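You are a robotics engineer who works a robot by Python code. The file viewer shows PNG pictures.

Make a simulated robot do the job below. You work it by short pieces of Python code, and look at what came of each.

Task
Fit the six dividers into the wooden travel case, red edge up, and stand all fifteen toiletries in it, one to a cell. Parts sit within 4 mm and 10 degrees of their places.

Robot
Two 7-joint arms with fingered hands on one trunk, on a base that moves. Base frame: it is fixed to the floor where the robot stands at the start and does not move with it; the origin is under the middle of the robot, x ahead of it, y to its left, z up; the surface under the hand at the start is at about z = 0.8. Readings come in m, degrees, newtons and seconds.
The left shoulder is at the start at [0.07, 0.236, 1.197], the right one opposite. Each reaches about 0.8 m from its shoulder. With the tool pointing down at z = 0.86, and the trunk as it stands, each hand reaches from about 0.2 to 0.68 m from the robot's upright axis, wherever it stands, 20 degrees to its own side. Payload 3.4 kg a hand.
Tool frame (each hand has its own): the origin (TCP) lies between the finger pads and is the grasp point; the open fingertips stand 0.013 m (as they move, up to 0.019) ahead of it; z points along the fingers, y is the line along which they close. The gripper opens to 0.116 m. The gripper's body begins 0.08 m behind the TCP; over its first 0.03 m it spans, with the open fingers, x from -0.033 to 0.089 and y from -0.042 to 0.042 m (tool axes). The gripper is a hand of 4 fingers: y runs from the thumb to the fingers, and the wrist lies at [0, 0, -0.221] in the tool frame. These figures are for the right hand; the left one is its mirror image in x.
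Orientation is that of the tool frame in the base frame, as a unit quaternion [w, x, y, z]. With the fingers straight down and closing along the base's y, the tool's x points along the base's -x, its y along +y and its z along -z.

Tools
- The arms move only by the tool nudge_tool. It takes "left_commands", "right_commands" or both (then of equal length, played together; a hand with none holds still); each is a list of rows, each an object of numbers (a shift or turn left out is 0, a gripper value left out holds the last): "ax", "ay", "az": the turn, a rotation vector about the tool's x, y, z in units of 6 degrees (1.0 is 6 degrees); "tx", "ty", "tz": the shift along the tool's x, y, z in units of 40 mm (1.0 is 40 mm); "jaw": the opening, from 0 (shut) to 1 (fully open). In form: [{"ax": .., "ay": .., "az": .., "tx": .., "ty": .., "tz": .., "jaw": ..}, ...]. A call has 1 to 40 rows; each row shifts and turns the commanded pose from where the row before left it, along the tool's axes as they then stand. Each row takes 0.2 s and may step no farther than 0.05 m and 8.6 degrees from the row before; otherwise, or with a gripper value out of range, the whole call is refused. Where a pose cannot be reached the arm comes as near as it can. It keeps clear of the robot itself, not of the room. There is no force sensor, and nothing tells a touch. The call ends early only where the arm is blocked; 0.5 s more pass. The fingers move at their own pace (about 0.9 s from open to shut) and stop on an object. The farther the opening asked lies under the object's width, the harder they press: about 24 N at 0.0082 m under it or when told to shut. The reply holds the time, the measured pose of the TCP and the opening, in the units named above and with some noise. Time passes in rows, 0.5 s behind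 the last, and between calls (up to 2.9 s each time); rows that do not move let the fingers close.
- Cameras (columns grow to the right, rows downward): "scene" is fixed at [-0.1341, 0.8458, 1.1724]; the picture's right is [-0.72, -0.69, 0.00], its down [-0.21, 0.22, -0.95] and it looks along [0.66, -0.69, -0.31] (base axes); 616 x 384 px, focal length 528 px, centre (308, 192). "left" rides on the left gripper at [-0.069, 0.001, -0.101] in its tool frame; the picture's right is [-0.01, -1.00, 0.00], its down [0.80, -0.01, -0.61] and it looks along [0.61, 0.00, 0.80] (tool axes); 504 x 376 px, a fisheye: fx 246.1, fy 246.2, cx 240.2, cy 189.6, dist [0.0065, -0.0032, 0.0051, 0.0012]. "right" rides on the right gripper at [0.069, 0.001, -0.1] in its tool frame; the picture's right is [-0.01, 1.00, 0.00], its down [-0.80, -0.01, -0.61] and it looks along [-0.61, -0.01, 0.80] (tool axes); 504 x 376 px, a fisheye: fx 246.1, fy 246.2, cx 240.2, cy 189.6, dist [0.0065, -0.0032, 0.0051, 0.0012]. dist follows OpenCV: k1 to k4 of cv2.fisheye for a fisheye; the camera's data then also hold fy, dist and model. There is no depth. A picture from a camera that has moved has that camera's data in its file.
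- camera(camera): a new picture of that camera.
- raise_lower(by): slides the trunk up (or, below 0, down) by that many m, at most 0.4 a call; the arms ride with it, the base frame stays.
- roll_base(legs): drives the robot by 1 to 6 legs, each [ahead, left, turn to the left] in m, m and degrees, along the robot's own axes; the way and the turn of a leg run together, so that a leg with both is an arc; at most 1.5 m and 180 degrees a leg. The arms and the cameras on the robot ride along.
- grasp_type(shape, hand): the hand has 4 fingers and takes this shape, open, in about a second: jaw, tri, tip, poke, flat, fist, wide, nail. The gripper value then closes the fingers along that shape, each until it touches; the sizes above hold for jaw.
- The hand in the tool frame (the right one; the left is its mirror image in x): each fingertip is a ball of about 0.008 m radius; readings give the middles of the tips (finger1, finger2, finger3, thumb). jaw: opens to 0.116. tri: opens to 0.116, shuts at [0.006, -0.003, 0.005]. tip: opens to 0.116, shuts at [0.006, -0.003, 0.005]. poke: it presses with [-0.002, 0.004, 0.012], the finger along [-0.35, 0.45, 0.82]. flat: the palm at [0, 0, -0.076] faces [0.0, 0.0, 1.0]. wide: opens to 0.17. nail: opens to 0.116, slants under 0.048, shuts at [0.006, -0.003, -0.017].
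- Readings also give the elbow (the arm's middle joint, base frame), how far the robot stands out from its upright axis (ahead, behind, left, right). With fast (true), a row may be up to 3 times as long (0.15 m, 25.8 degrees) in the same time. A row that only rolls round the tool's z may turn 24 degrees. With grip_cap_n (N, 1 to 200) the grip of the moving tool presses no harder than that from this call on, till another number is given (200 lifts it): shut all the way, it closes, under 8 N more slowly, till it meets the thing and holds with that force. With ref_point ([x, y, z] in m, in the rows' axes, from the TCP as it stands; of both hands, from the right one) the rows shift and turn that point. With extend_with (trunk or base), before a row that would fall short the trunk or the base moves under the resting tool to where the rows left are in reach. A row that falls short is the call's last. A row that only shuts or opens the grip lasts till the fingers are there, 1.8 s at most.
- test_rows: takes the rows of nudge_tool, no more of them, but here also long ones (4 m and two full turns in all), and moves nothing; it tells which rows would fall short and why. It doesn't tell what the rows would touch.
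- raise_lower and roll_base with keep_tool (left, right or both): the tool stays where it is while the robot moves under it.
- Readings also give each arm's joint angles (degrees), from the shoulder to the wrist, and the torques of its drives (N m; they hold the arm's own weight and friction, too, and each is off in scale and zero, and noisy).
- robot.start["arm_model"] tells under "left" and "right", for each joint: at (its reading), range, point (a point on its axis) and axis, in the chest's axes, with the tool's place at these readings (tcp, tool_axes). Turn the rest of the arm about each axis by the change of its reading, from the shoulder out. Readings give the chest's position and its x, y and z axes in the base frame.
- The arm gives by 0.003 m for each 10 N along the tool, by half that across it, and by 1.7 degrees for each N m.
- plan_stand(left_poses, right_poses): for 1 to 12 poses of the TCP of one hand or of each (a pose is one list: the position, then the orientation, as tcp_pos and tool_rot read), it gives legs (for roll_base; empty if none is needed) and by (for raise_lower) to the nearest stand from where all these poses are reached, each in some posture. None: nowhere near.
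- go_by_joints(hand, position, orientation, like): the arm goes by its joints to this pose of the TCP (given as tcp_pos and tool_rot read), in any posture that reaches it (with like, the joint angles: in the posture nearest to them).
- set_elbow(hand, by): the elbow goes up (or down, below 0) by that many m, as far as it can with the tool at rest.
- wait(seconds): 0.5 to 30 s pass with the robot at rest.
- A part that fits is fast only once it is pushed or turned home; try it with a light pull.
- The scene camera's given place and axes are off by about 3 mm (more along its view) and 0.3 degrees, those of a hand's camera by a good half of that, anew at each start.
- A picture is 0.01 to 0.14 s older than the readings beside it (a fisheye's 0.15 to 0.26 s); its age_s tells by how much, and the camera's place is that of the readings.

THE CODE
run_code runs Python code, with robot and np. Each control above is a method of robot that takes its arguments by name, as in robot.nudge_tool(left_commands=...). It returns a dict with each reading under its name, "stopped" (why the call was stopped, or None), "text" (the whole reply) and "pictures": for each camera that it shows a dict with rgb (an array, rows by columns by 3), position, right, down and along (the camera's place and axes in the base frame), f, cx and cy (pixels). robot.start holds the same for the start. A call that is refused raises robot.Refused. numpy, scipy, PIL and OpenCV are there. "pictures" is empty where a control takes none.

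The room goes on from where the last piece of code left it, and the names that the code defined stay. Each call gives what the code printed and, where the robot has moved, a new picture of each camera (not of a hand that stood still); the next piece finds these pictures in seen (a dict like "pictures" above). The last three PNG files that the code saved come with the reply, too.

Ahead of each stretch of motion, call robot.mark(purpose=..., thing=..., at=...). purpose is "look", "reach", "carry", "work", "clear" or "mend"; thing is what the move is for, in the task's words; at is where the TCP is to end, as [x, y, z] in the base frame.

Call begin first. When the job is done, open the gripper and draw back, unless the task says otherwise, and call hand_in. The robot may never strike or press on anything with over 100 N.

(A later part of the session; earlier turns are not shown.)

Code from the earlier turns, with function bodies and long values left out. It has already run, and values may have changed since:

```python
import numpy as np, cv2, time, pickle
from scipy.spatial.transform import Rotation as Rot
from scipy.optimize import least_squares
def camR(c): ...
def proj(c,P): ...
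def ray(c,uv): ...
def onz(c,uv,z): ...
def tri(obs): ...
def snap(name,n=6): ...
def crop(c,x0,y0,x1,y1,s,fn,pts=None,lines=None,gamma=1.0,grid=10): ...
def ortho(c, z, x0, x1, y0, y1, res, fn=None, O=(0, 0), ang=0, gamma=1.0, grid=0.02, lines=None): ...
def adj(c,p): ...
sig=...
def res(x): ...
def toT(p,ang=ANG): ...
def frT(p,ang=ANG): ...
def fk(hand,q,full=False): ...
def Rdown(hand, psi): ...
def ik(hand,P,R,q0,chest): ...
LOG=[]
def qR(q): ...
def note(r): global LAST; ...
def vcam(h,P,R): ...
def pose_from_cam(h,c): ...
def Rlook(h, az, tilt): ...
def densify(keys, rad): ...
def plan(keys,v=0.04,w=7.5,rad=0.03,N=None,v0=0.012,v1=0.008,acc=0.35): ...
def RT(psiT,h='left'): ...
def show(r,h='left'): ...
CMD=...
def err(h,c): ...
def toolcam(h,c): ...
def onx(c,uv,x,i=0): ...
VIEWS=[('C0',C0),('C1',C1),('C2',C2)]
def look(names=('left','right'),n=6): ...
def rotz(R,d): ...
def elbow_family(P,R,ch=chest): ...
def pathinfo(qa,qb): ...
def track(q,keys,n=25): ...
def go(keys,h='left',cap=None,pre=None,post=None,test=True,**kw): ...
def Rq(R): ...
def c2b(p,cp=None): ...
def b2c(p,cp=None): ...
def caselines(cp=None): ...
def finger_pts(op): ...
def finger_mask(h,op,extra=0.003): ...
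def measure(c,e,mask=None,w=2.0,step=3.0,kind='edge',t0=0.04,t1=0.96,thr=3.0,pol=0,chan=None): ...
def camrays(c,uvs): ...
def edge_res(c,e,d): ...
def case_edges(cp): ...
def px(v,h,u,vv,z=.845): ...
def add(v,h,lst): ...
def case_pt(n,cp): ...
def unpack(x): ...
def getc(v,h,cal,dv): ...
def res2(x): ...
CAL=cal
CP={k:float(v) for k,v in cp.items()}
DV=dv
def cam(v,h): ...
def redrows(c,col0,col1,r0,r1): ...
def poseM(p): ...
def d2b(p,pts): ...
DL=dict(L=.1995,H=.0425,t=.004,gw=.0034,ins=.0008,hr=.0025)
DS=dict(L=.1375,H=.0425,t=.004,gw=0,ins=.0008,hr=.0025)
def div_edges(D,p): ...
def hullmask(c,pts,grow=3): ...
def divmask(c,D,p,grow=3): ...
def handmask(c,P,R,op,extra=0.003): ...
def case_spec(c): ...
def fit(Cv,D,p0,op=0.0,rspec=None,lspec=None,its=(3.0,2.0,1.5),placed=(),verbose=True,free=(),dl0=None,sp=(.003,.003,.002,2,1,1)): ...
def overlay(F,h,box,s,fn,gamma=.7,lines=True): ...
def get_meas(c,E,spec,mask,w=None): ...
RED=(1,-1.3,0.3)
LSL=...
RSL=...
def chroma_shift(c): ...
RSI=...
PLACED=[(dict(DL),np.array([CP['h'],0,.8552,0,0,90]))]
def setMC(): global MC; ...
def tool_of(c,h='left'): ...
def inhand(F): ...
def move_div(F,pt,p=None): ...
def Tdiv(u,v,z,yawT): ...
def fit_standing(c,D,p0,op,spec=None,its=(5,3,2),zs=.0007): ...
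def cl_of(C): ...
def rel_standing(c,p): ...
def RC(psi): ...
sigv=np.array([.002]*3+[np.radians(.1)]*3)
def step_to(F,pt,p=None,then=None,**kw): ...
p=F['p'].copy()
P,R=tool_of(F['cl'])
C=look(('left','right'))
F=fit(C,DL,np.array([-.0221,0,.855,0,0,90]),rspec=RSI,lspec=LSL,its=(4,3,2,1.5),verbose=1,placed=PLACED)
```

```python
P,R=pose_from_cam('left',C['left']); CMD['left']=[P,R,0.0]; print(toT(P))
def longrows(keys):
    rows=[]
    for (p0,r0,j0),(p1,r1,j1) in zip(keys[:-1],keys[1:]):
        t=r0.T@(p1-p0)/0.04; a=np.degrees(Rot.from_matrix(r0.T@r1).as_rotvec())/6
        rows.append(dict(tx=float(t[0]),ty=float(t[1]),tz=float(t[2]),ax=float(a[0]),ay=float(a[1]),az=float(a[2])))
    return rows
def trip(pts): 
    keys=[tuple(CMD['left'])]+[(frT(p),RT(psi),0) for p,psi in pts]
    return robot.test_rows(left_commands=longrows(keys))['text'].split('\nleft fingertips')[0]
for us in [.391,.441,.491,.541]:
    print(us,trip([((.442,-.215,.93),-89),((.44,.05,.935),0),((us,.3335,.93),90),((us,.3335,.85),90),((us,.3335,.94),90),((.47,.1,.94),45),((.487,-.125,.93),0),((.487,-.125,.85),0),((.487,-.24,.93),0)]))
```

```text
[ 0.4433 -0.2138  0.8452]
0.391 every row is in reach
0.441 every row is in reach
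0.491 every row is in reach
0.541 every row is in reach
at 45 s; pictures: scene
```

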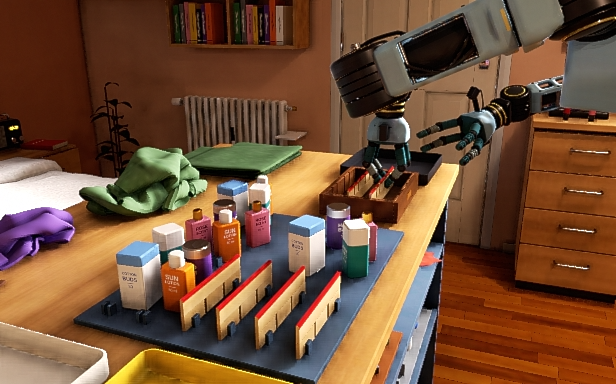

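```python
PLACED.append((dict(DL),np.array([-CP['h'],0,.8552,0,0,90])))
V=dict(VIEWS)
def fit_cam(c0,h,mask_fn,d0,its=(3,2,1.5)):
    x=np.array(d0,float); EC=case_edges(CP)
    for w in its:
        c=adj(c0,x); M=[(n,uv,wt,camrays(c,uv)) for n,uv,wt in get_meas(c,EC,case_spec(c),mask_fn(c),w)]
        def f(x):
            c=adj(c0,x); return np.concatenate([edge_res(c,EC[n],d)/.4*wt/np.sqrt(max(1,len(d)/8)) for n,uv,wt,d in M]+[x/sigv/1.5])
        s=least_squares(f,x,loss='soft_l1',x_scale=1e-3); x=s.x
    return x,M,s
def colmask(c):
    im=c['rgb'].astype(float); r,g,b=im[...,0],im[...,1],im[...,2]
    m=((r>2.9*g)&(r>90))|((g>0.72*r)&(g>40)&(b>0.85*g)); return cv2.dilate(m.astype(np.uint8),np.ones((3,3),np.uint8))
held={'C5':None,'C8':[.0197,-.0026,.9016,0,0,88.7],'C9':[.0228,.0007,.8904,0,0,90],'C10':[.0228,.0005,.8854,0,0,90],'C11':[.0222,.0005,.8553,0,0,90],'C15':[-.0245,0,.898,0,0,90.2],'C16':[-.0225,0,.8925,0,0,90.1],'C17':[-.022,0,.8843,0,0,90],'C18':[-.022,0,.8553,0,0,90]}
DATA=[]
for v in ['C2','C3','C5','C8','C9','C10','C11','C15','C16','C17','C18']:
    def mf(c):
        m=finger_mask('left',.018 if v in('C2','C3') else 0.002)
        if v=='C5': m[:,222:248]=1
        if held.get(v): m=m|divmask(c,DL,np.array(held[v]))
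        if int(v[1:])>=15: m=m|divmask(c,*PLACED[0],2)
        return m
    d0=np.array([.0028,.0009,-.002,0,0,0]) if int(v[1:])>=15 else np.zeros(6)
    x,M,s=fit_cam(adj(V[v]['left'],CAL['l']),'left',mf,d0); DATA.append((v,'left',M,x)); print(v,(x[:3]*1e3).round(2),np.degrees(x[3:]).round(2),len(s.fun),np.sqrt(np.mean(s.fun**2)).round(2))
for v in ['C0','C1','C3','C12']:
    def mf(c):
        m=finger_mask('right',.116)
        if v=='C12': m=m|divmask(c,*PLACED[0],2)
        return m
    x,M,s=fit_cam(adj(V[v]['right'],CAL['r']),'right',mf,DV.get((v,'right'),np.zeros(6))); DATA.append((v,'right',M,x)); print(v,'r',(x[:3]*1e3).round(2),np.degrees(x[3:]).round(2),len(s.fun),np.sqrt(np.mean(s.fun**2)).round(2))
kc=['cu','cv','yaw','zt','Ua','Va','Ub','Vb','Uc','Vc','g1','g2','g3','g4','h','w']
def unp(x):
    cp=dict(CP); cp.update(zip(kc,x[12:12+len(kc)])); cp['zl']=cp['zt']; return {'left':x[:6],'right':x[6:12]},cp,x[12+len(kc):].reshape(-1,6)
def f(x):
    cal,cp,dv=unp(x); EC=case_edges(cp); out=[]
    for (v,h,M,_),d in zip(DATA,dv):
        c=adj(V[v][h],cal[h]+d); out+=[edge_res(c,EC[n],dd)/.4*wt/np.sqrt(max(1,len(dd)/8)) for n,uv,wt,dd in M]
        out.append(d/np.array([.0009]*3+[np.radians(.08)]*3)/(2.5 if v in('C0','C1') else 1))
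    out+=[cal['left']/sig['l'],cal['right']/sig['r'],[(cp['Ub']-cp['Uc']-.004)/.0001,(cp['Vb']-cp['Vc']-.004)/.0001,(cp['g1']-cp['g4']-.1135)/.0002]]
    return np.concatenate(out)
x0=np.r_[CAL['l'],CAL['r'],[CP[k] for k in kc],np.concatenate([d[3] for d in DATA])]; xs=np.ones_like(x0)*1e-3; xs[14]=.1
s3=least_squares(f,x0,loss='soft_l1',x_scale=xs,max_nfev=15); cal,cp,dv=unp(s3.x)
for k in cal: print(k,cal[k][:3]*1000,np.degrees(cal[k][3:]))
print({k:round(float(v)*1000,2) for k,v in cp.items()})
for d_,d in zip(DATA,dv): print(d_[:2],(d[:3]*1e3).round(2),np.degrees(d[3:]).round(2))
```

```text
C2 [-0.5   1.81  1.06] [-0.03  0.03 -0.08] 144 0.39
C3 [1.26 1.82 1.4 ] [-0.16  0.06 -0.08] 124 0.4
C5 [ 0.39 -0.66  1.1 ] [-0.13 -0.15  0.32] 129 0.54
C8 [-0.41 -0.54 -0.69] [-0.11  0.02  0.01] 175 0.49
C9 [-0.14  1.13 -0.2 ] [-0.18 -0.03 -0.04] 176 0.37
C10 [-0.06  0.52 -0.24] [-0.2  -0.16 -0.13] 189 0.49
C11 [-0.05  1.02  1.05] [-0.19 -0.26 -0.16] 227 0.56
C15 [ 4.27  0.26 -2.43] [-0.28 -0.01  0.08] 268 0.36
C16 [ 2.27 -0.34 -1.41] [-0.09 -0.05  0.09] 272 0.5
C17 [ 1.46  1.34 -1.76] [-0.08  0.01  0.01] 286 0.35
C18 [ 1.95  1.21 -1.63] [-0.24  0.04  0.03] 332 0.37
C0 r [0.43 1.65 0.36] [ 0.09  0.06 -0.03] 249 0.54
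C1 r [-2.68  0.54  1.22] [0.05 0.15 0.1 ] 251 0.53
C3 r [ 0.18 -0.44  1.45] [ 0.17 -0.1  -0.06] 224 0.71
C12 r [0.36 0.39 1.82] [ 0.33 -0.1   0.15] 196 0.64
left [ 1.4151 -1.4307 -0.9863] [-0.0996 -0.291   0.0866]
right [0.57   0.1025 5.2341] [0.2747 0.1794 0.1139]
{'cu': 465.53, 'cv': -184.72, 'yaw': 746.76, 'zt': 843.24, 'Ua': 77.16, 'Va': 108.47, 'Ub': 69.72, 'Vb': 100.81, 'Uc': 65.72, 'Vc': 96.81, 'zl': 843.24, 'zf': 811.21, 'zb': 804.34, 'g1': 59.64, 'g2': 32.64, 'g3': -20.49, 'g4': -53.74, 'h': 22.48, 'w': 4.89}
('C2', 'left') [-1.42 -0.43 -0.05] [-0.01  0.   -0.03]
('C3', 'left') [-0.59  0.03  0.22] [-0.04  0.05 -0.03]
('C5', 'left') [ 0.2  -2.02  0.67] [ 0.04 -0.07  0.36]
('C8', 'left') [ 0.14 -1.45 -0.19] [ 0.03  0.04 -0.06]
('C9', 'left') [0.16 0.44 0.4 ] [ 0.02  0.04 -0.02]
('C10', 'left') [-0.01 -0.03  0.29] [ 0.03 -0.02 -0.06]
('C11', 'left') [-0.2   0.45  1.57] [ 0.05 -0.06 -0.06]
('C15', 'left') [ 2.44  0.12 -1.31] [-0.11  0.    0.09]
('C16', 'left') [ 0.46 -0.63 -0.35] [ 0.01 -0.03  0.09]
('C17', 'left') [-0.22  0.96 -0.67] [-0.   -0.02  0.  ]
('C18', 'left') [ 0.17  1.03 -0.48] [-0.09  0.01  0.04]
('C0', 'right') [ 0.58  1.77 -1.49] [-0.03  0.11  0.01]
('C1', 'right') [-2.63  0.27 -0.03] [-0.06  0.21  0.13]
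('C3', 'right') [ 0.03 -0.45  0.25] [-0.01 -0.01 -0.09]
('C12', 'right') [0.28 0.16 0.2 ] [ 0.07 -0.01  0.08]
at 45 s; pictures: none, as the robot has not moved
```

```python
dz=cp['zt']-CP['zt']; CP={k:float(v) for k,v in cp.items()}; CP['zf']+=dz; CP['zb']+=dz
CAL['l']=cal['left']; CAL['r']=cal['right']; DV={}; setMC()
sigv=np.array([.0015]*3+[np.radians(.1)]*3)
G=fit(V['C11'],DL,np.array([CP['h'],0,.8533,0,0,90]),rspec=RSI,lspec=LSL,its=(4,3,2,1.5),verbose=1); print(inhand(G))
G=fit(V['C18'],DL,np.array([-CP['h'],0,.8533,0,0,90]),rspec=RSI,lspec=LSL,its=(4,3,2,1.5),verbose=1); print(inhand(G))
pB=fit_standing(cam('C13','left'),DL,Tdiv(.511,.217,.852,180.5),.0186,zs=.003); rel_standing(cam('C13','left'),pB)
pA=fit_standing(cam('C3','left'),DL,Tdiv(.508,-.015,.852,-1),.0186,zs=.003); rel_standing(cam('C3','left'),pA)
ZS=float(G['p'][2])
PLACED=[(dict(DL),np.array([s*CP['h'],0,ZS,0,0,90])) for s in(1,-1)]
P,R=tool_of(G['cl']); P=P+[0,0,-0.001]; CMD['left']=[P,R,0.0]
robot.mark(purpose='clear',thing='second long divider',at=(P+[0,0,0.06]).tolist())
r=go([(P+[0,0,0.002],R,0.12)],N=1,post=[dict(jaw=0.12)])
robot.mark(purpose='reach',thing='first short divider',at=frT((0.3915,0.3335,0.85)).tolist())
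r=go([(P+[0,0,0.085],R,0.12),(frT((0.44,0.05,0.94)),RT(0),0.14),(frT((0.3915,0.3335,0.93)),RT(90),0.14),(frT((0.3915,0.3335,0.885)),RT(90),0.14)],rad=[0.05,0.1,0.03])
C=look(('left','right','scene'))
crop(C['left'],0,0,504,320,3,'a.png',gamma=0.7,grid=20)
crop(C['right'],120,0,350,170,7,'b.png',gamma=0.7)
```

```text
dl [-0.05  0.45  1.59] [ 0.06 -0.1  -0.09] dr [ 0.72  1.08 -0.75] [ 0.04  0.02 -0.02] {}
div mm [ 22.21   0.47 853.46] deg [-0.82 -0.02 89.89] sd [0.14 0.07 0.16] [0.54 0.13 0.07]
  bottom end +1 [ 23.02 100.92 810.85]
  bottom end -1 [ 22.63 -99.95 810.78]
(array([-22.1 ,   1.23,  -7.89]), array([-57.3 ,   0.04,  -0.19]))
dl [-0.07  1.09 -0.55] [-0.07  0.09  0.07] dr [1.17 1.24 0.84] [-0.01  0.02  0.06] {}
div mm [-21.99   0.96 854.87] deg [-0.29 -0.81 89.98] sd [0.12 0.11 0.16] [0.5  0.13 0.08]
  bottom end +1 [-21.73 101.99 813.66]
  bottom end -1 [-21.81 -98.86 810.81]
(array([29.1 ,  0.52, -8.34]), array([57.29, -0.52, -0.62]))
standing T [510.04 216.48 851.51] yawT 180.3 pitch -0.41 n [('topp', 81), ('topm', 79), ('n1p', 2), ('n1m', 2), ('n2p', 2), ('n2m', 2), ('n3p', 2), ('n3m', 2), ('n4p', 2), ('n4m', 2), ('eM', 3)] rms 0.42
in tool: centre x 29.1, y at TCP -0.47, top z -5.6, yaw -0.02 tool T [539.2 217.1 846. ] tilt [0.13 0.18]
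standing T [508.06 -15.25 851.31] yawT -1.18 pitch -0.17 n [('topp', 86), ('topm', 89), ('n1m', 3), ('n2p', 3), ('n2m', 2), ('n3p', 2), ('n3m', 2), ('n4p', 2), ('n4m', 2), ('eM', 2)] rms 0.46
in tool: centre x -22.7, y at TCP -0.67, top z -4.9, yaw 0.23 tool T [485.4 -14.1 846.4] tilt [-0.09 -0.04]
left t 46.1 stopped None T [ 444.1 -214.4  844.4] open 0.012 q [63.2, 22.6, -80.1, 90.2, -115.1, 89.1, -92.2] elbow [0.3392, 0.2343, 1.0835]
 rows 2 tcp-cmd [ 1.  -1.3 -3. ] chest z 1.1969
left t 53.7 stopped None T [392.8 333.  883.1] open 0.0153 q [49.4, 125.4, -86.6, 119.1, -83.2, 52.3, 14.0] elbow [-0.0018, 0.3929, 1.2873]
 rows 31 tcp-cmd [ 1.3 -0.5 -1.9] chest z 1.1959
C19 left cam-cmd [ 1.38 -0.36 -2.53] [-0.14 -0.24 -0.16]
C19 right cam-cmd [-0.42  1.82 -0.26] [ 0.15 -0.32  0.15]
at 54 s; pictures: scene, left, a.png, b.png
```

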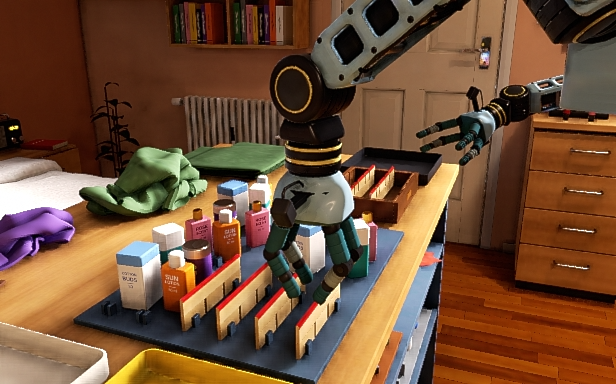

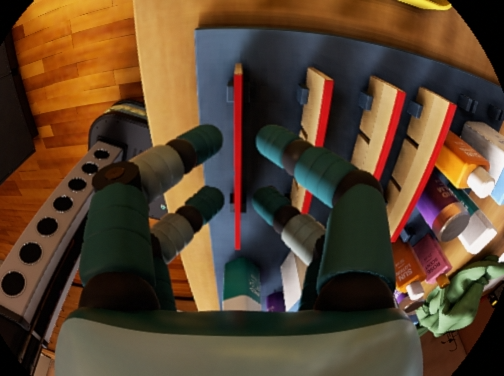

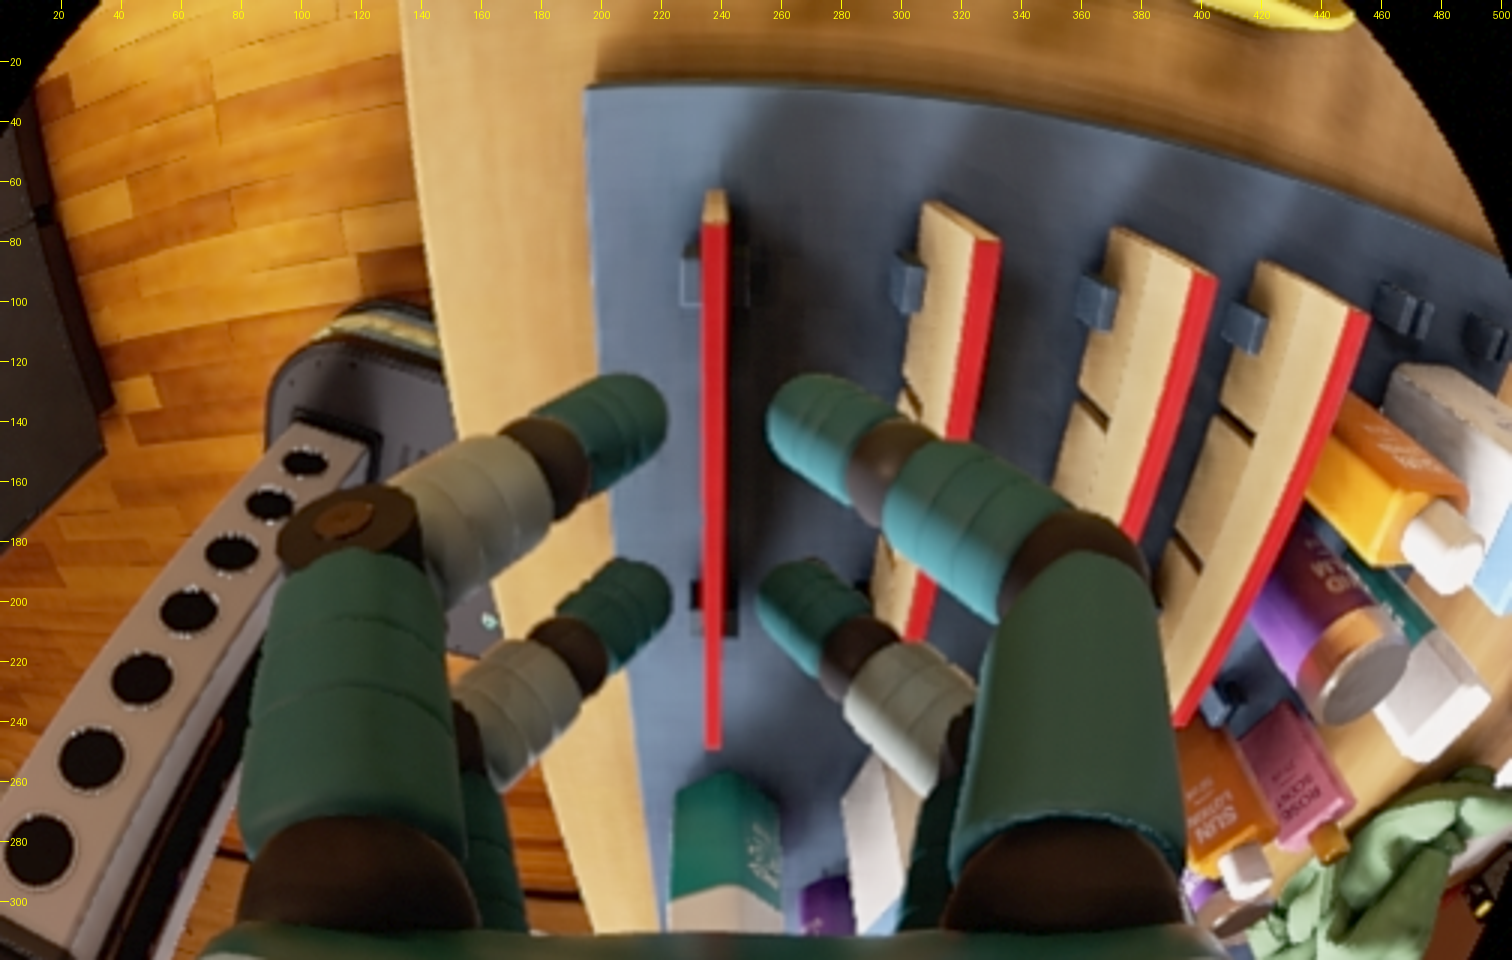

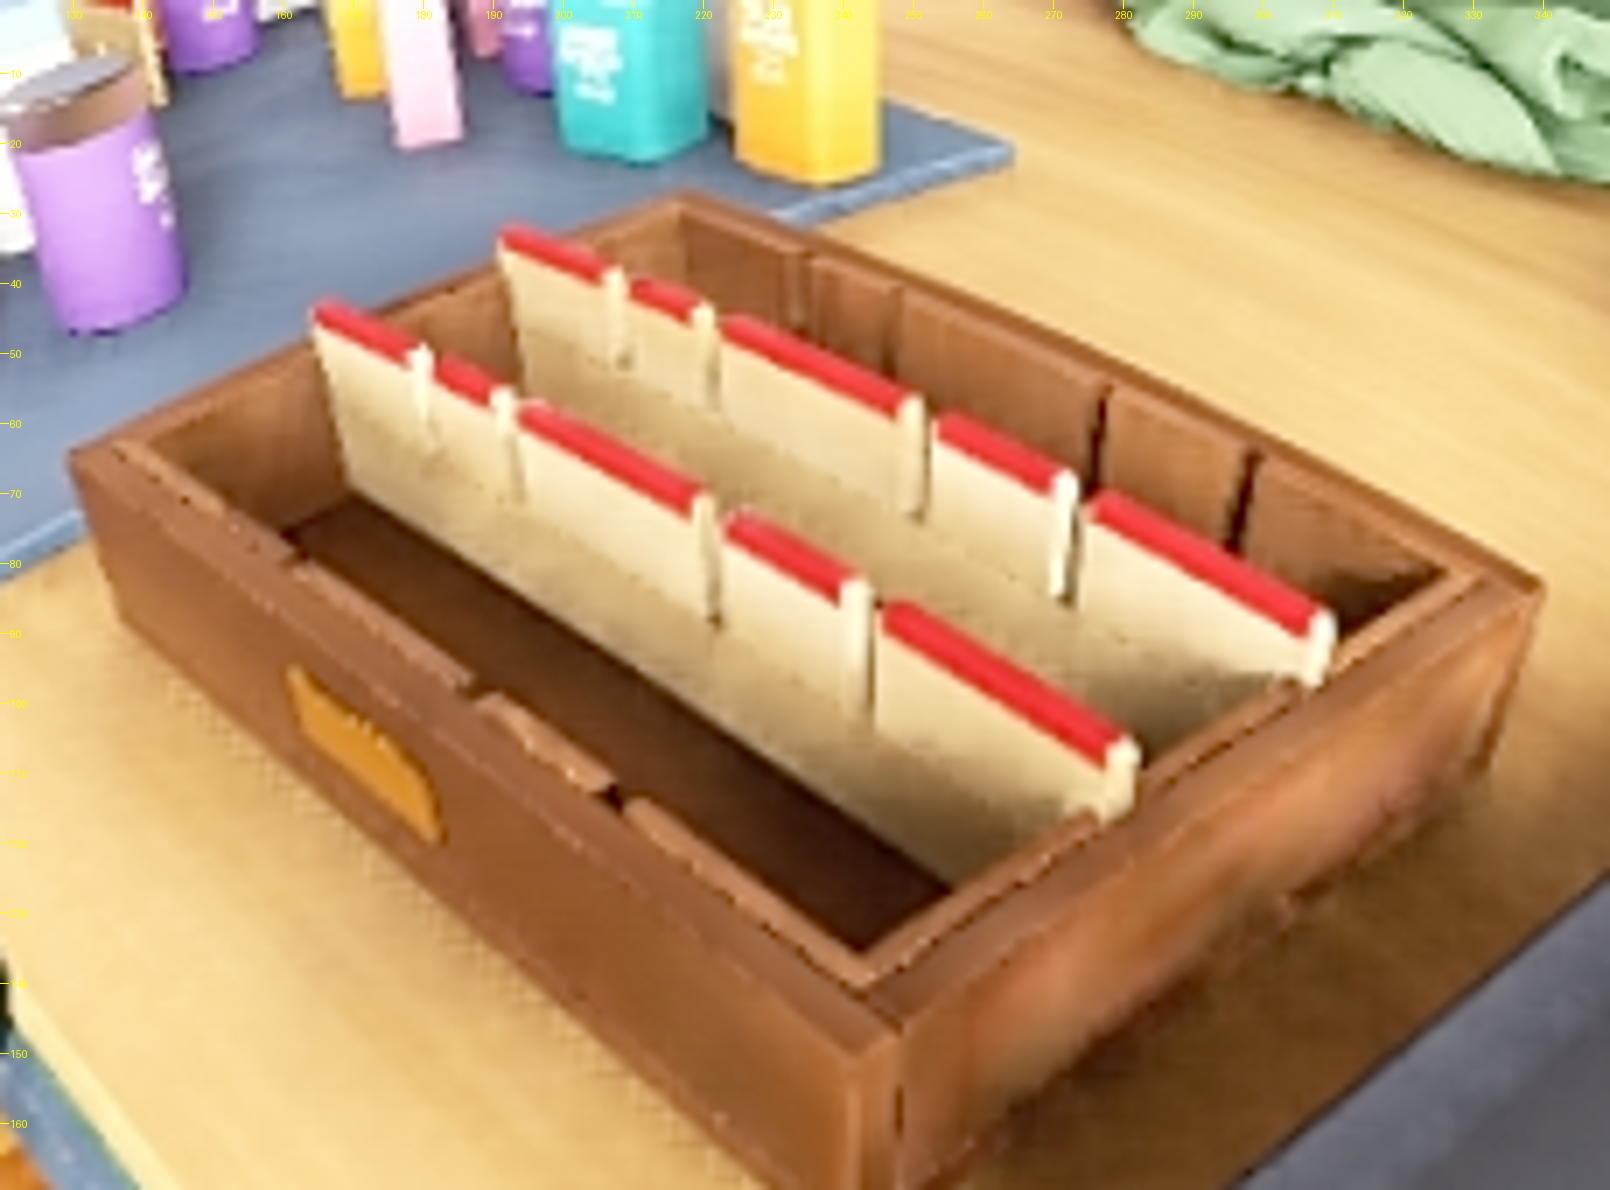

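```python
ZS=.8534; PLACED=[(dict(DL),np.array([s*CP['h'],0,ZS,0,0,90])) for s in(1,-1)]
DS.update(L=.1385,ins=.001)
LSS=[(n,dict(chan=RED,pol=-8,thr=8),1) for n in('topp','topm')]+[(n,dict(chan=RED,pol=-8,thr=8,t0=.3,t1=.7,step=1.5),1.5) for n in('eP','eM')]
pS=fit_standing(cl_of(C),DS,Tdiv(.392,.311,.8513,90),.015,spec=LSS,its=(6,4,2),zs=.001); rel_standing(cl_of(C),pS)
def grasp_pose(c,p,xc,ztop,y0=0.0009,yaw=0.3):
    # tool pose that puts the divider's middle at tool x = xc, its top at tool z = ztop
    P,R=tool_of(c); o=d2b(p,(0,0,0)); ex=d2b(p,(1,0,0))-o; ex=ex*np.sign(-(R[:,0]@ex))
    Rg=Rdown('left',np.degrees(np.arctan2(ex[1],ex[0]))-yaw)
    return (P,R),(o-Rg@np.array([xc,y0-xc*np.radians(yaw),ztop]),Rg)
(Pa,Ra),(Pb,Rb)=grasp_pose(cl_of(C),pS,CP['h'],-0.0035); print(toT(Pa),toT(Pb))
CMD['left']=[Pa,Ra,0.14]
r=go([(Pb,Rb,0.14)],v=0.015)
C=look(('left',))
pS=fit_standing(cl_of(C),DS,pS,.015,spec=LSS,its=(6,4,2),zs=.002); rel_standing(cl_of(C),pS)
crop(C['left'],120,0,360,300,4,'a.png',gamma=0.7)
```

```text
standing T [391.5  311.27 854.61] yawT 89.67 pitch 0.02 n [('topp', 54), ('topm', 54), ('eP', 2), ('eM', 2)] rms 0.37
in tool: centre x 21.8, y at TCP 1.37, top z 27.9, yaw -0.16 tool T [392.9 333.1 882.5] tilt [ 0.27 -0.04]
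[0.3929 0.3331 0.8825] [0.3925 0.3337 0.8511]
left t 54.9 stopped None T [393.1 333.4 847.8] open 0.0153 q [47.7, 120.6, -90.2, 116.2, -85.9, 47.4, 15.3] elbow [0.016, 0.4035, 1.2731]
 rows 3 tcp-cmd [ 0.6 -0.3 -3.3] chest z 1.1959
C20 left cam-cmd [ 2.16 -0.31 -2.6 ] [-0.18 -0.18  0.14]
standing T [392.84 311.95 852.07] yawT 89.72 pitch 0.0 n [('topp', 59), ('topm', 59), ('eP', 2), ('eM', 2)] rms 0.22
in tool: centre x 21.5, y at TCP 1.74, top z -3.5, yaw 0.21 tool T [394.7 333.4 848.5] tilt [ 0.24 -0.1 ]
at 55 s; pictures: scene, left, a.png
```

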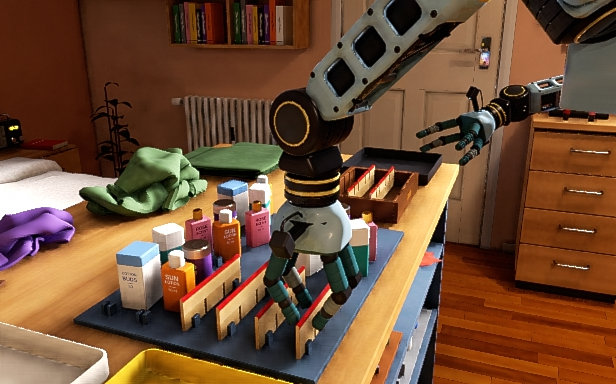

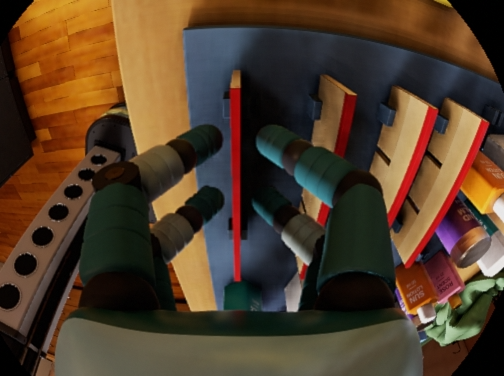

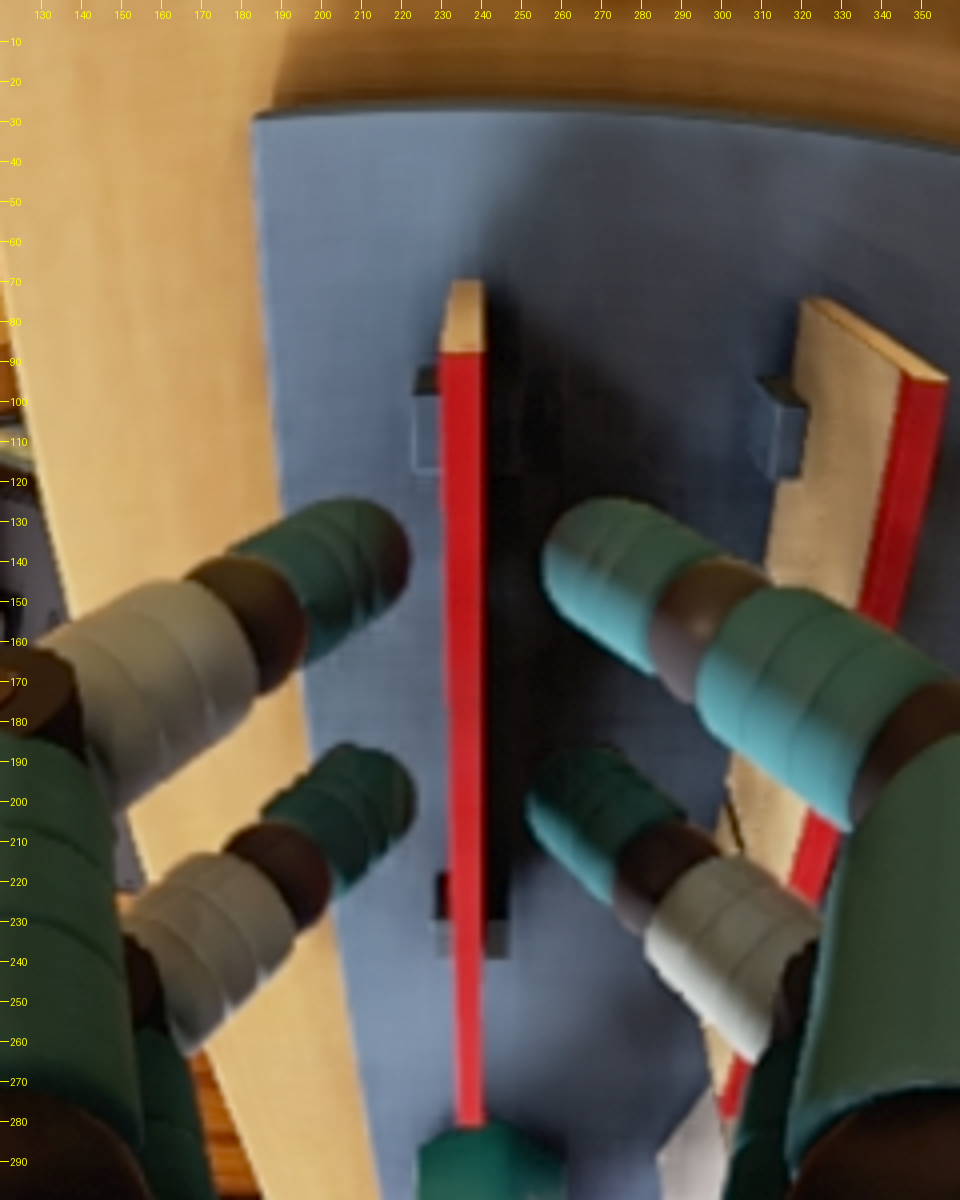

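```python
P,R=tool_of(cl_of(C)); CMD['left']=[P,R,0.14]
r=go([(P+R@np.array([0,0.001,0]),R,0.14)],post=[dict(jaw=0.14),dict(jaw=0.0)])
P=CMD['left'][0]
Pt=c2b((0.0215,CP['g1']-0.0009,0.900))
robot.mark(purpose='carry',thing='first short divider',at=(Pt+[0,0,-0.05]).tolist())
r=go([(P+[0,0,0.10],R,0),(frT((0.46,0.08,0.95)),RT(40),0),(Pt+[0,0,0.04],RC(-0.3),0),(Pt,RC(-0.3),0)],rad=[0.035,0.08,0.025])
C=look(('left','right'))
crop(C['left'],60,0,420,310,4,'a.png',gamma=.7); crop(C['right'],120,0,350,170,7,'b.png',gamma=.8)
```

```text
left t 56.7 stopped None T [392.  334.4 847.7] open 0.0012 q [47.6, 120.9, -90.3, 116.3, -85.8, 47.3, 15.2] elbow [0.0137, 0.4047, 1.2753]
 rows 3 tcp-cmd [-1.7  1.  -0.8] chest z 1.1959
left t 62.1 stopped None T [ 482.6 -125.1  899. ] open 0.0015 q [59.9, 38.6, -66.7, 102.0, -111.8, 98.0, -10.6] elbow [0.3054, 0.3053, 1.0923]
 rows 19 tcp-cmd [-3.7  0.6 -1. ] chest z 1.1961
C21 left cam-cmd [-2.96  0.79 -0.47] [ 0.16  0.36 -0.25]
C21 right cam-cmd [1.24 0.27 0.13] [ 0.12 -0.34  0.19]
at 62 s; pictures: scene, left, a.png, b.png
```

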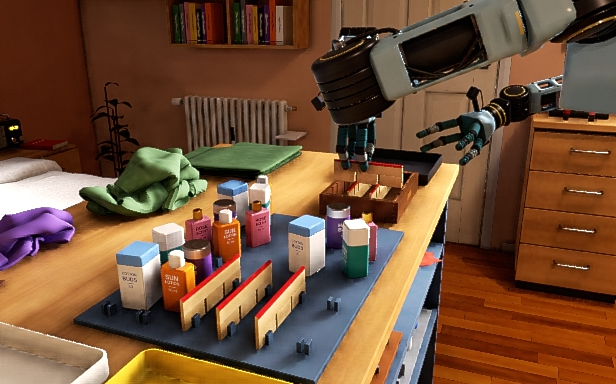

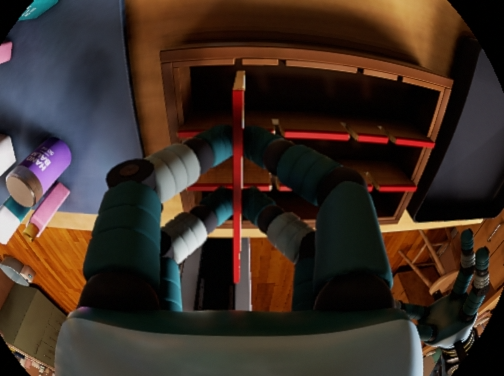

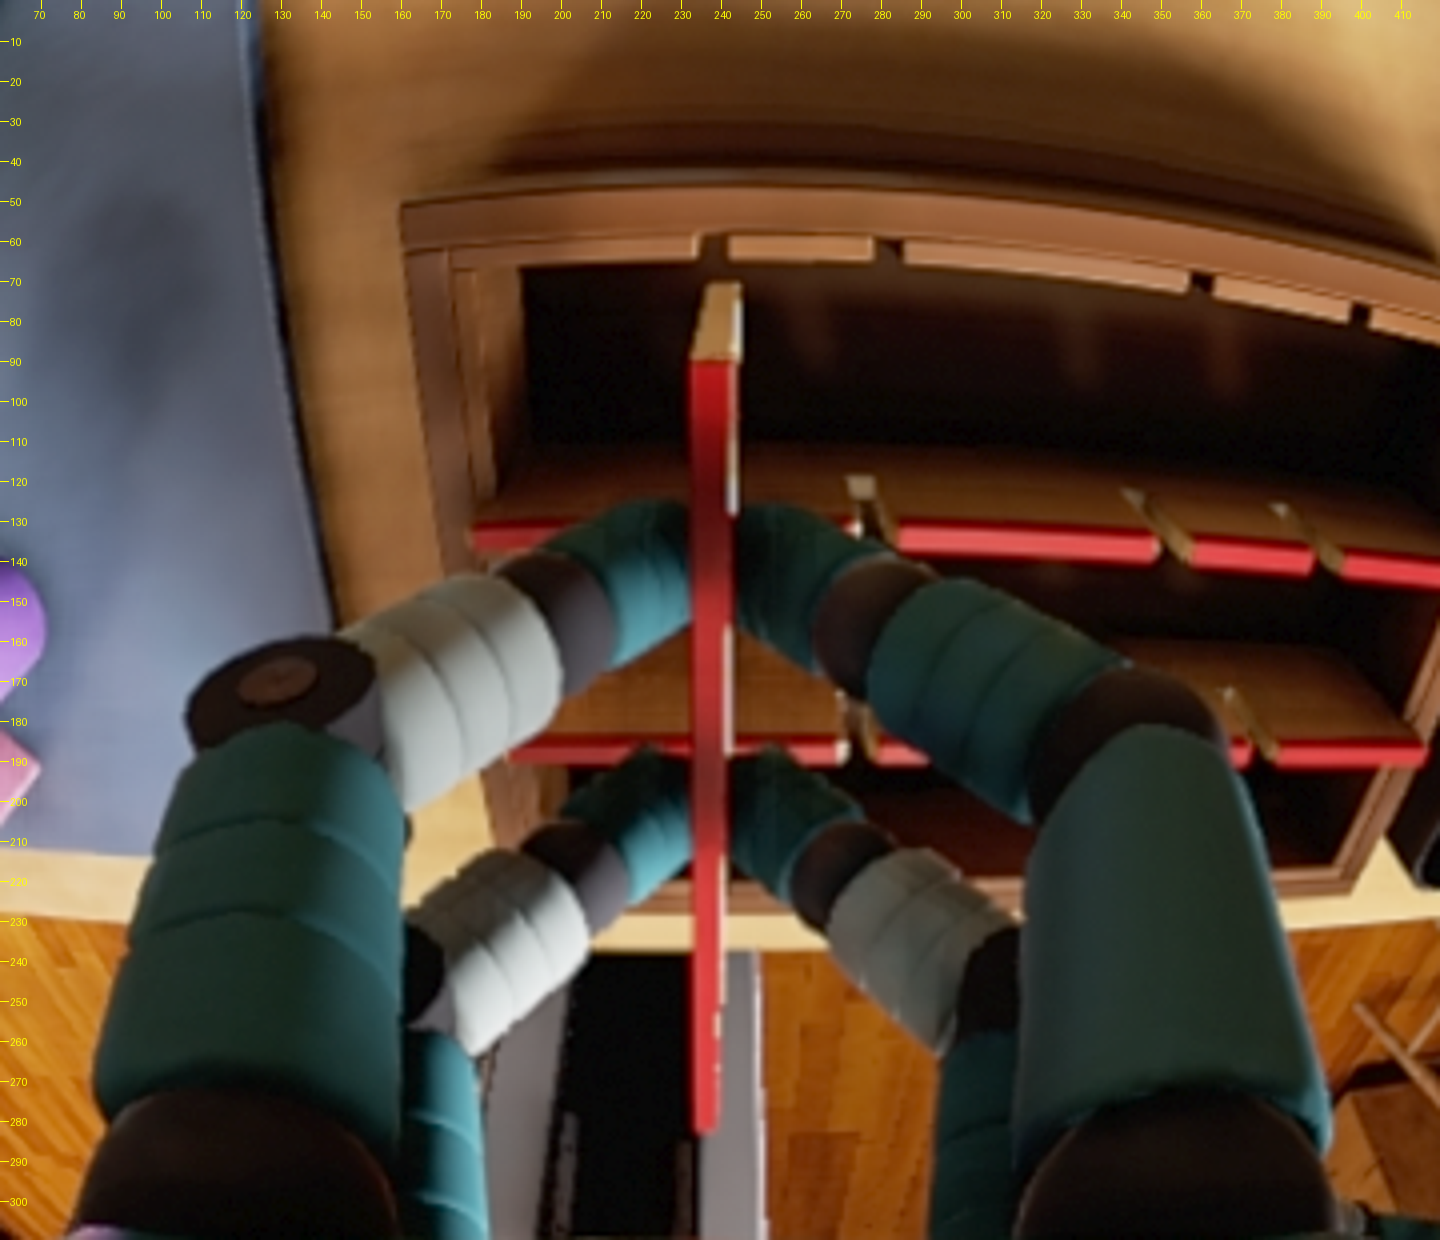

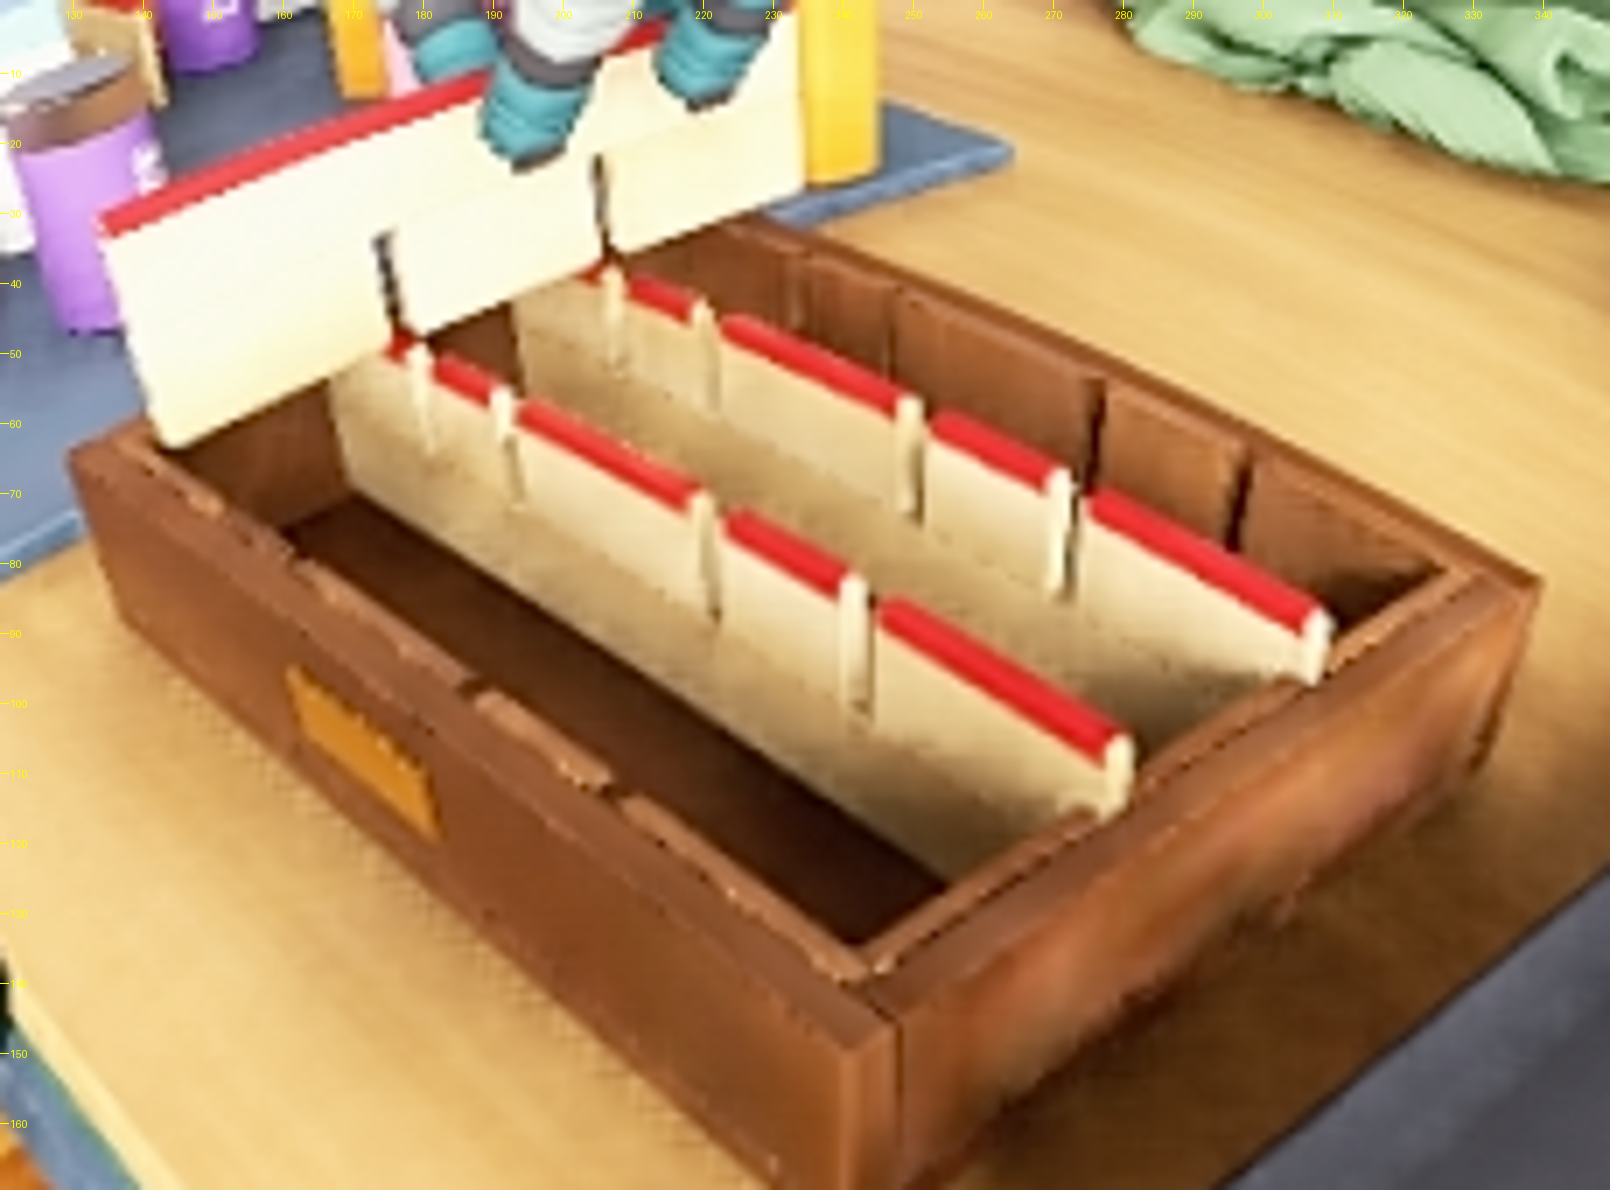

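```python
LSH=LSS+[('bP',dict(thr=6,pol=-8,twin='eP',t0=.3,t1=.7,step=1.5),1.5),('vPp',dict(thr=6,pol=-8,t0=.08,t1=.6,step=2),1.5),('vPm',dict(thr=6,pol=-8,t0=.08,t1=.6,step=2),1.5)]
RSS=[('botm',dict(thr=10,pol=-8,twin='topm'),1),('vMp',dict(thr=8,t0=.15,t1=.85,pol=-8,twin='vPp'),1),('vPm',dict(thr=8,t0=.15,t1=.85,pol=-8,twin='vMm'),1),('redm',dict(chan=(0,1,0),thr=15,pol=-8,twin='botm'),.7),('topp',dict(chan=RED,thr=15,pol=-8,twin='redm'),.7)]
F=fit(C,DS,np.array([-.003,CP['g1']+.0005,.903,-1.5,0,0]),rspec=RSS,lspec=LSH,its=(5,3,2,1.5),verbose=2,placed=PLACED,free=('L','ins','H'),sp=(.003,.003,.002,3,1,1)); print(inhand(F))
overlay(F,'l',(150,30,330,300),5,'a.png'); overlay(F,'r',(120,0,260,100),10,'b.png')
```

```text
dl [ 0.7  -0.09  1.35] [ 0.04  0.21 -0.02] dr [ 0.04  1.65 -1.67] [-0.02 -0.1   0.12] {'L': np.float64(138.51), 'ins': np.float64(0.05), 'H': np.float64(43.09)}
div mm [ -5.    60.06 902.67] deg [-1.38 -0.54 -1.05] sd [0.2  0.17 0.26] [0.26 0.29 0.12]
l:cF(76)-0.1 l:tF1p(2)0.4 l:tF1m(2)0.1 l:tF2p(2)-0.0 l:tF2m(2)-0.0 l:tF3p(2)-0.1 l:tF3m(2)0.1 l:tF4p(2)-0.3 l:tF4m(2)-0.1 l:aN(2)0.6 l:cL(7)-0.1 l:aL(20)-0.2 l:cR(24)0.0 l:aR(35)0.2 r:cF(14)0.1 r:aF(35)0.2 r:tF1p(2)0.1 r:tF1m(2)-0.1 r:tF2p(2)0.0 r:tF2m(2)-0.5 r:tF3p(2)0.1 r:tF3m(2)-0.4 r:tF4p(2)1.0 r:tF4m(2)0.3 r:cN(35)0.1 r:tN1p(2)-1.4 r:tN1m(1)-0.5 r:tN2p(2)-0.5 r:tN2m(2)0.3 r:tN3p(2)0.0 r:tN3m(2)0.2 r:tN4p(2)-0.0 r:tN4m(2)0.4 r:aL(2)-0.2 r:cR(8)-0.1 l:topp(55)-0.1 l:topm(58)0.1 l:eP(2)-0.0 l:eM(2)-0.0 l:bP(2)0.0 l:vPp(4)0.2 l:vPm(4)-0.5 r:botm(30)0.1 r:vMp(7)0.0 r:vPm(5)-0.2 r:redm(12)0.2 r:topp(13)-0.1
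  bottom end +1 [ 64.63  57.75 860.24]
  bottom end -1 [-73.85  60.28 858.94]
(array([22.89,  1.45, -4.19]), array([-57.29,  -0.64,  -0.85]))
at 62 s; pictures: a.png, b.png
```

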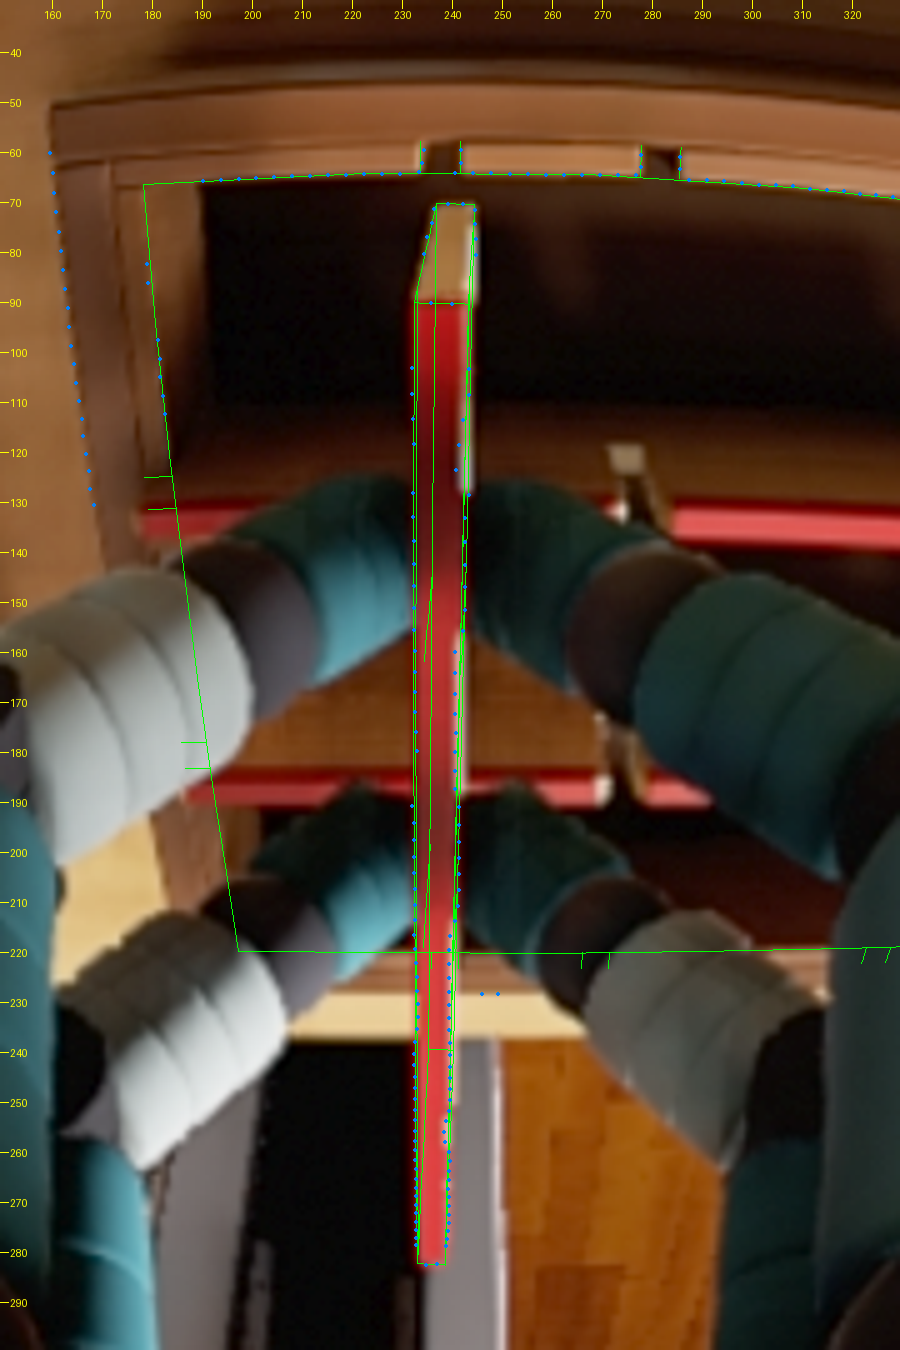

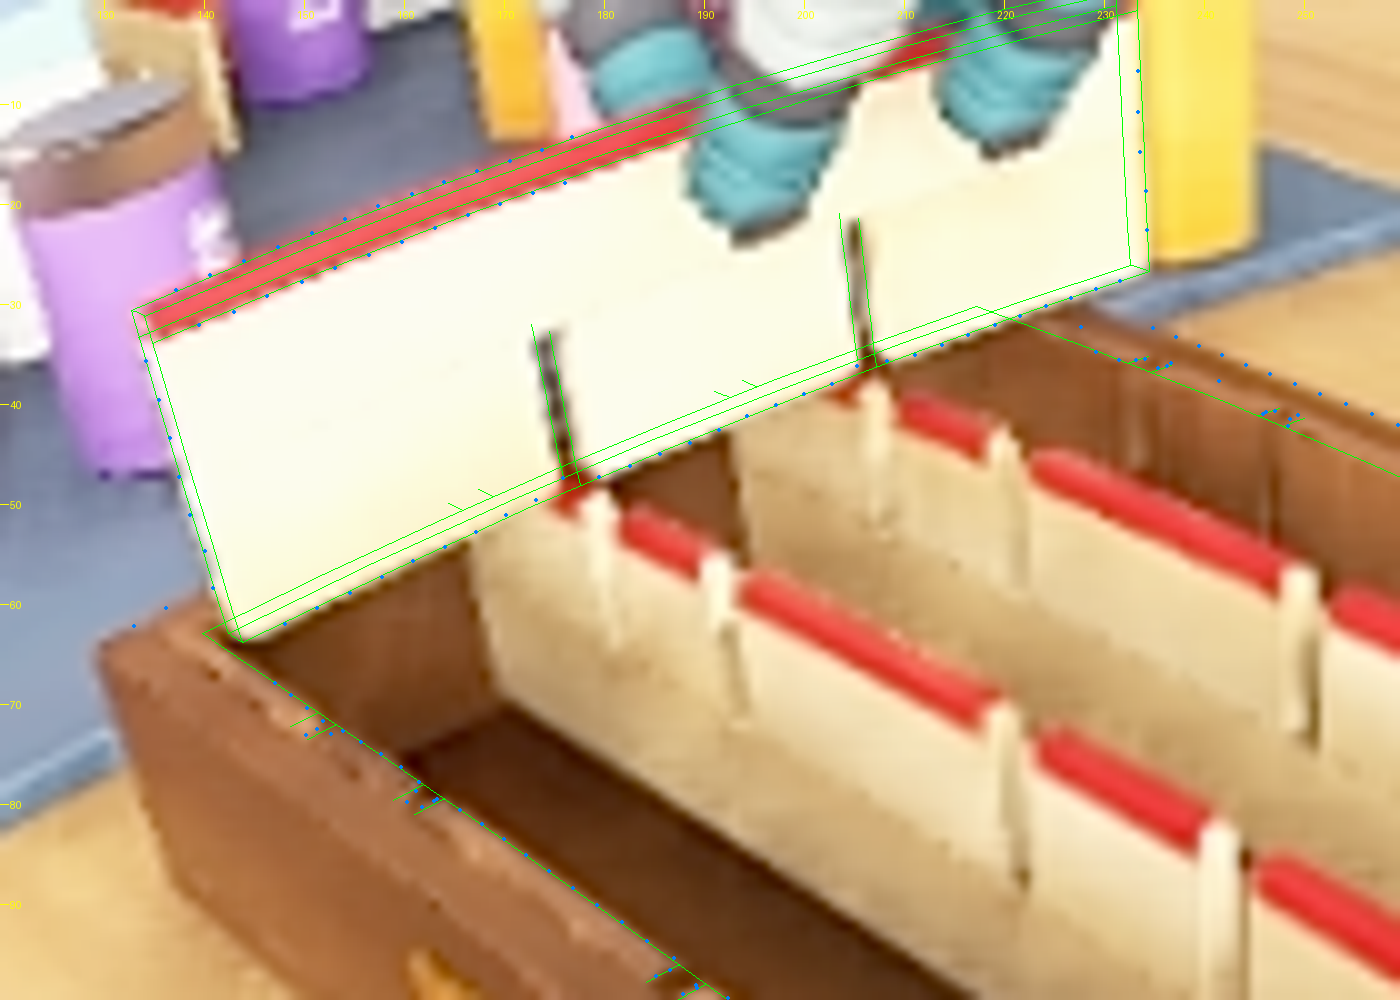

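```python
DS.update(L=.1383,ins=.0001,H=.0428)
p=F['p'].copy(); p[4]=-0.4
r=step_to(F,[0,CP['g1'],.8985,0,0,0],p=p,then=-0.009,v=0.006,v0=0.004,v1=0.003,rad=0.002)
C=look(('left','right'))
F=fit(C,DS,np.array([0,CP['g1'],.8895,0,0,0]),rspec=RSS,lspec=LSH,its=(5,3,2,1.5),verbose=1,placed=PLACED,sp=(.003,.003,.002,3,1,1)); print(inhand(F)); print([l['left_joint torques'] for l in LOG[-3:]])
overlay(F,'l',(190,40,290,110),12,'a.png',lines=False); overlay(F,'r',(120,0,260,100),10,'b.png',lines=False)
```

```text
left t 63.5 stopped None T [ 489.7 -124.8  887. ] open 0.0015 q [59.7, 37.2, -67.9, 98.9, -113.1, 97.4, -10.9] elbow [0.3082, 0.2974, 1.0879]
 rows 4 tcp-cmd [2.1 1.  2. ] chest z 1.1961
C22 left cam-cmd [ 2.24 -0.58  0.14] [ 0.06 -0.35 -0.08]
C22 right cam-cmd [1.2  0.17 0.13] [ 0.12 -0.34  0.18]
dl [-0.84  0.58  0.33] [-0.05  0.12 -0.01] dr [-0.15  1.45 -1.35] [-0.04 -0.05  0.1 ] {}
div mm [  1.71  59.61 889.44] deg [ 0.1  -0.16 -0.01] sd [0.14 0.15 0.19] [0.25 0.15 0.11]
  bottom end +1 [ 70.98  59.67 846.84]
  bottom end -1 [-67.32  59.7  846.45]
(array([22.63,  1.44, -3.94]), array([-57.29,  -0.65,  -0.58]))
[[0.42, 7.85, 2.96, -0.62, -0.06, 0.06, -0.04], [16.95, 0.36, 3.95, 1.9, 0.05, 0.1, -0.06], [15.94, -0.14, 3.79, 2.53, -0.09, 0.06, 0.02]]
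at 64 s; pictures: scene, left, a.png, b.png
```

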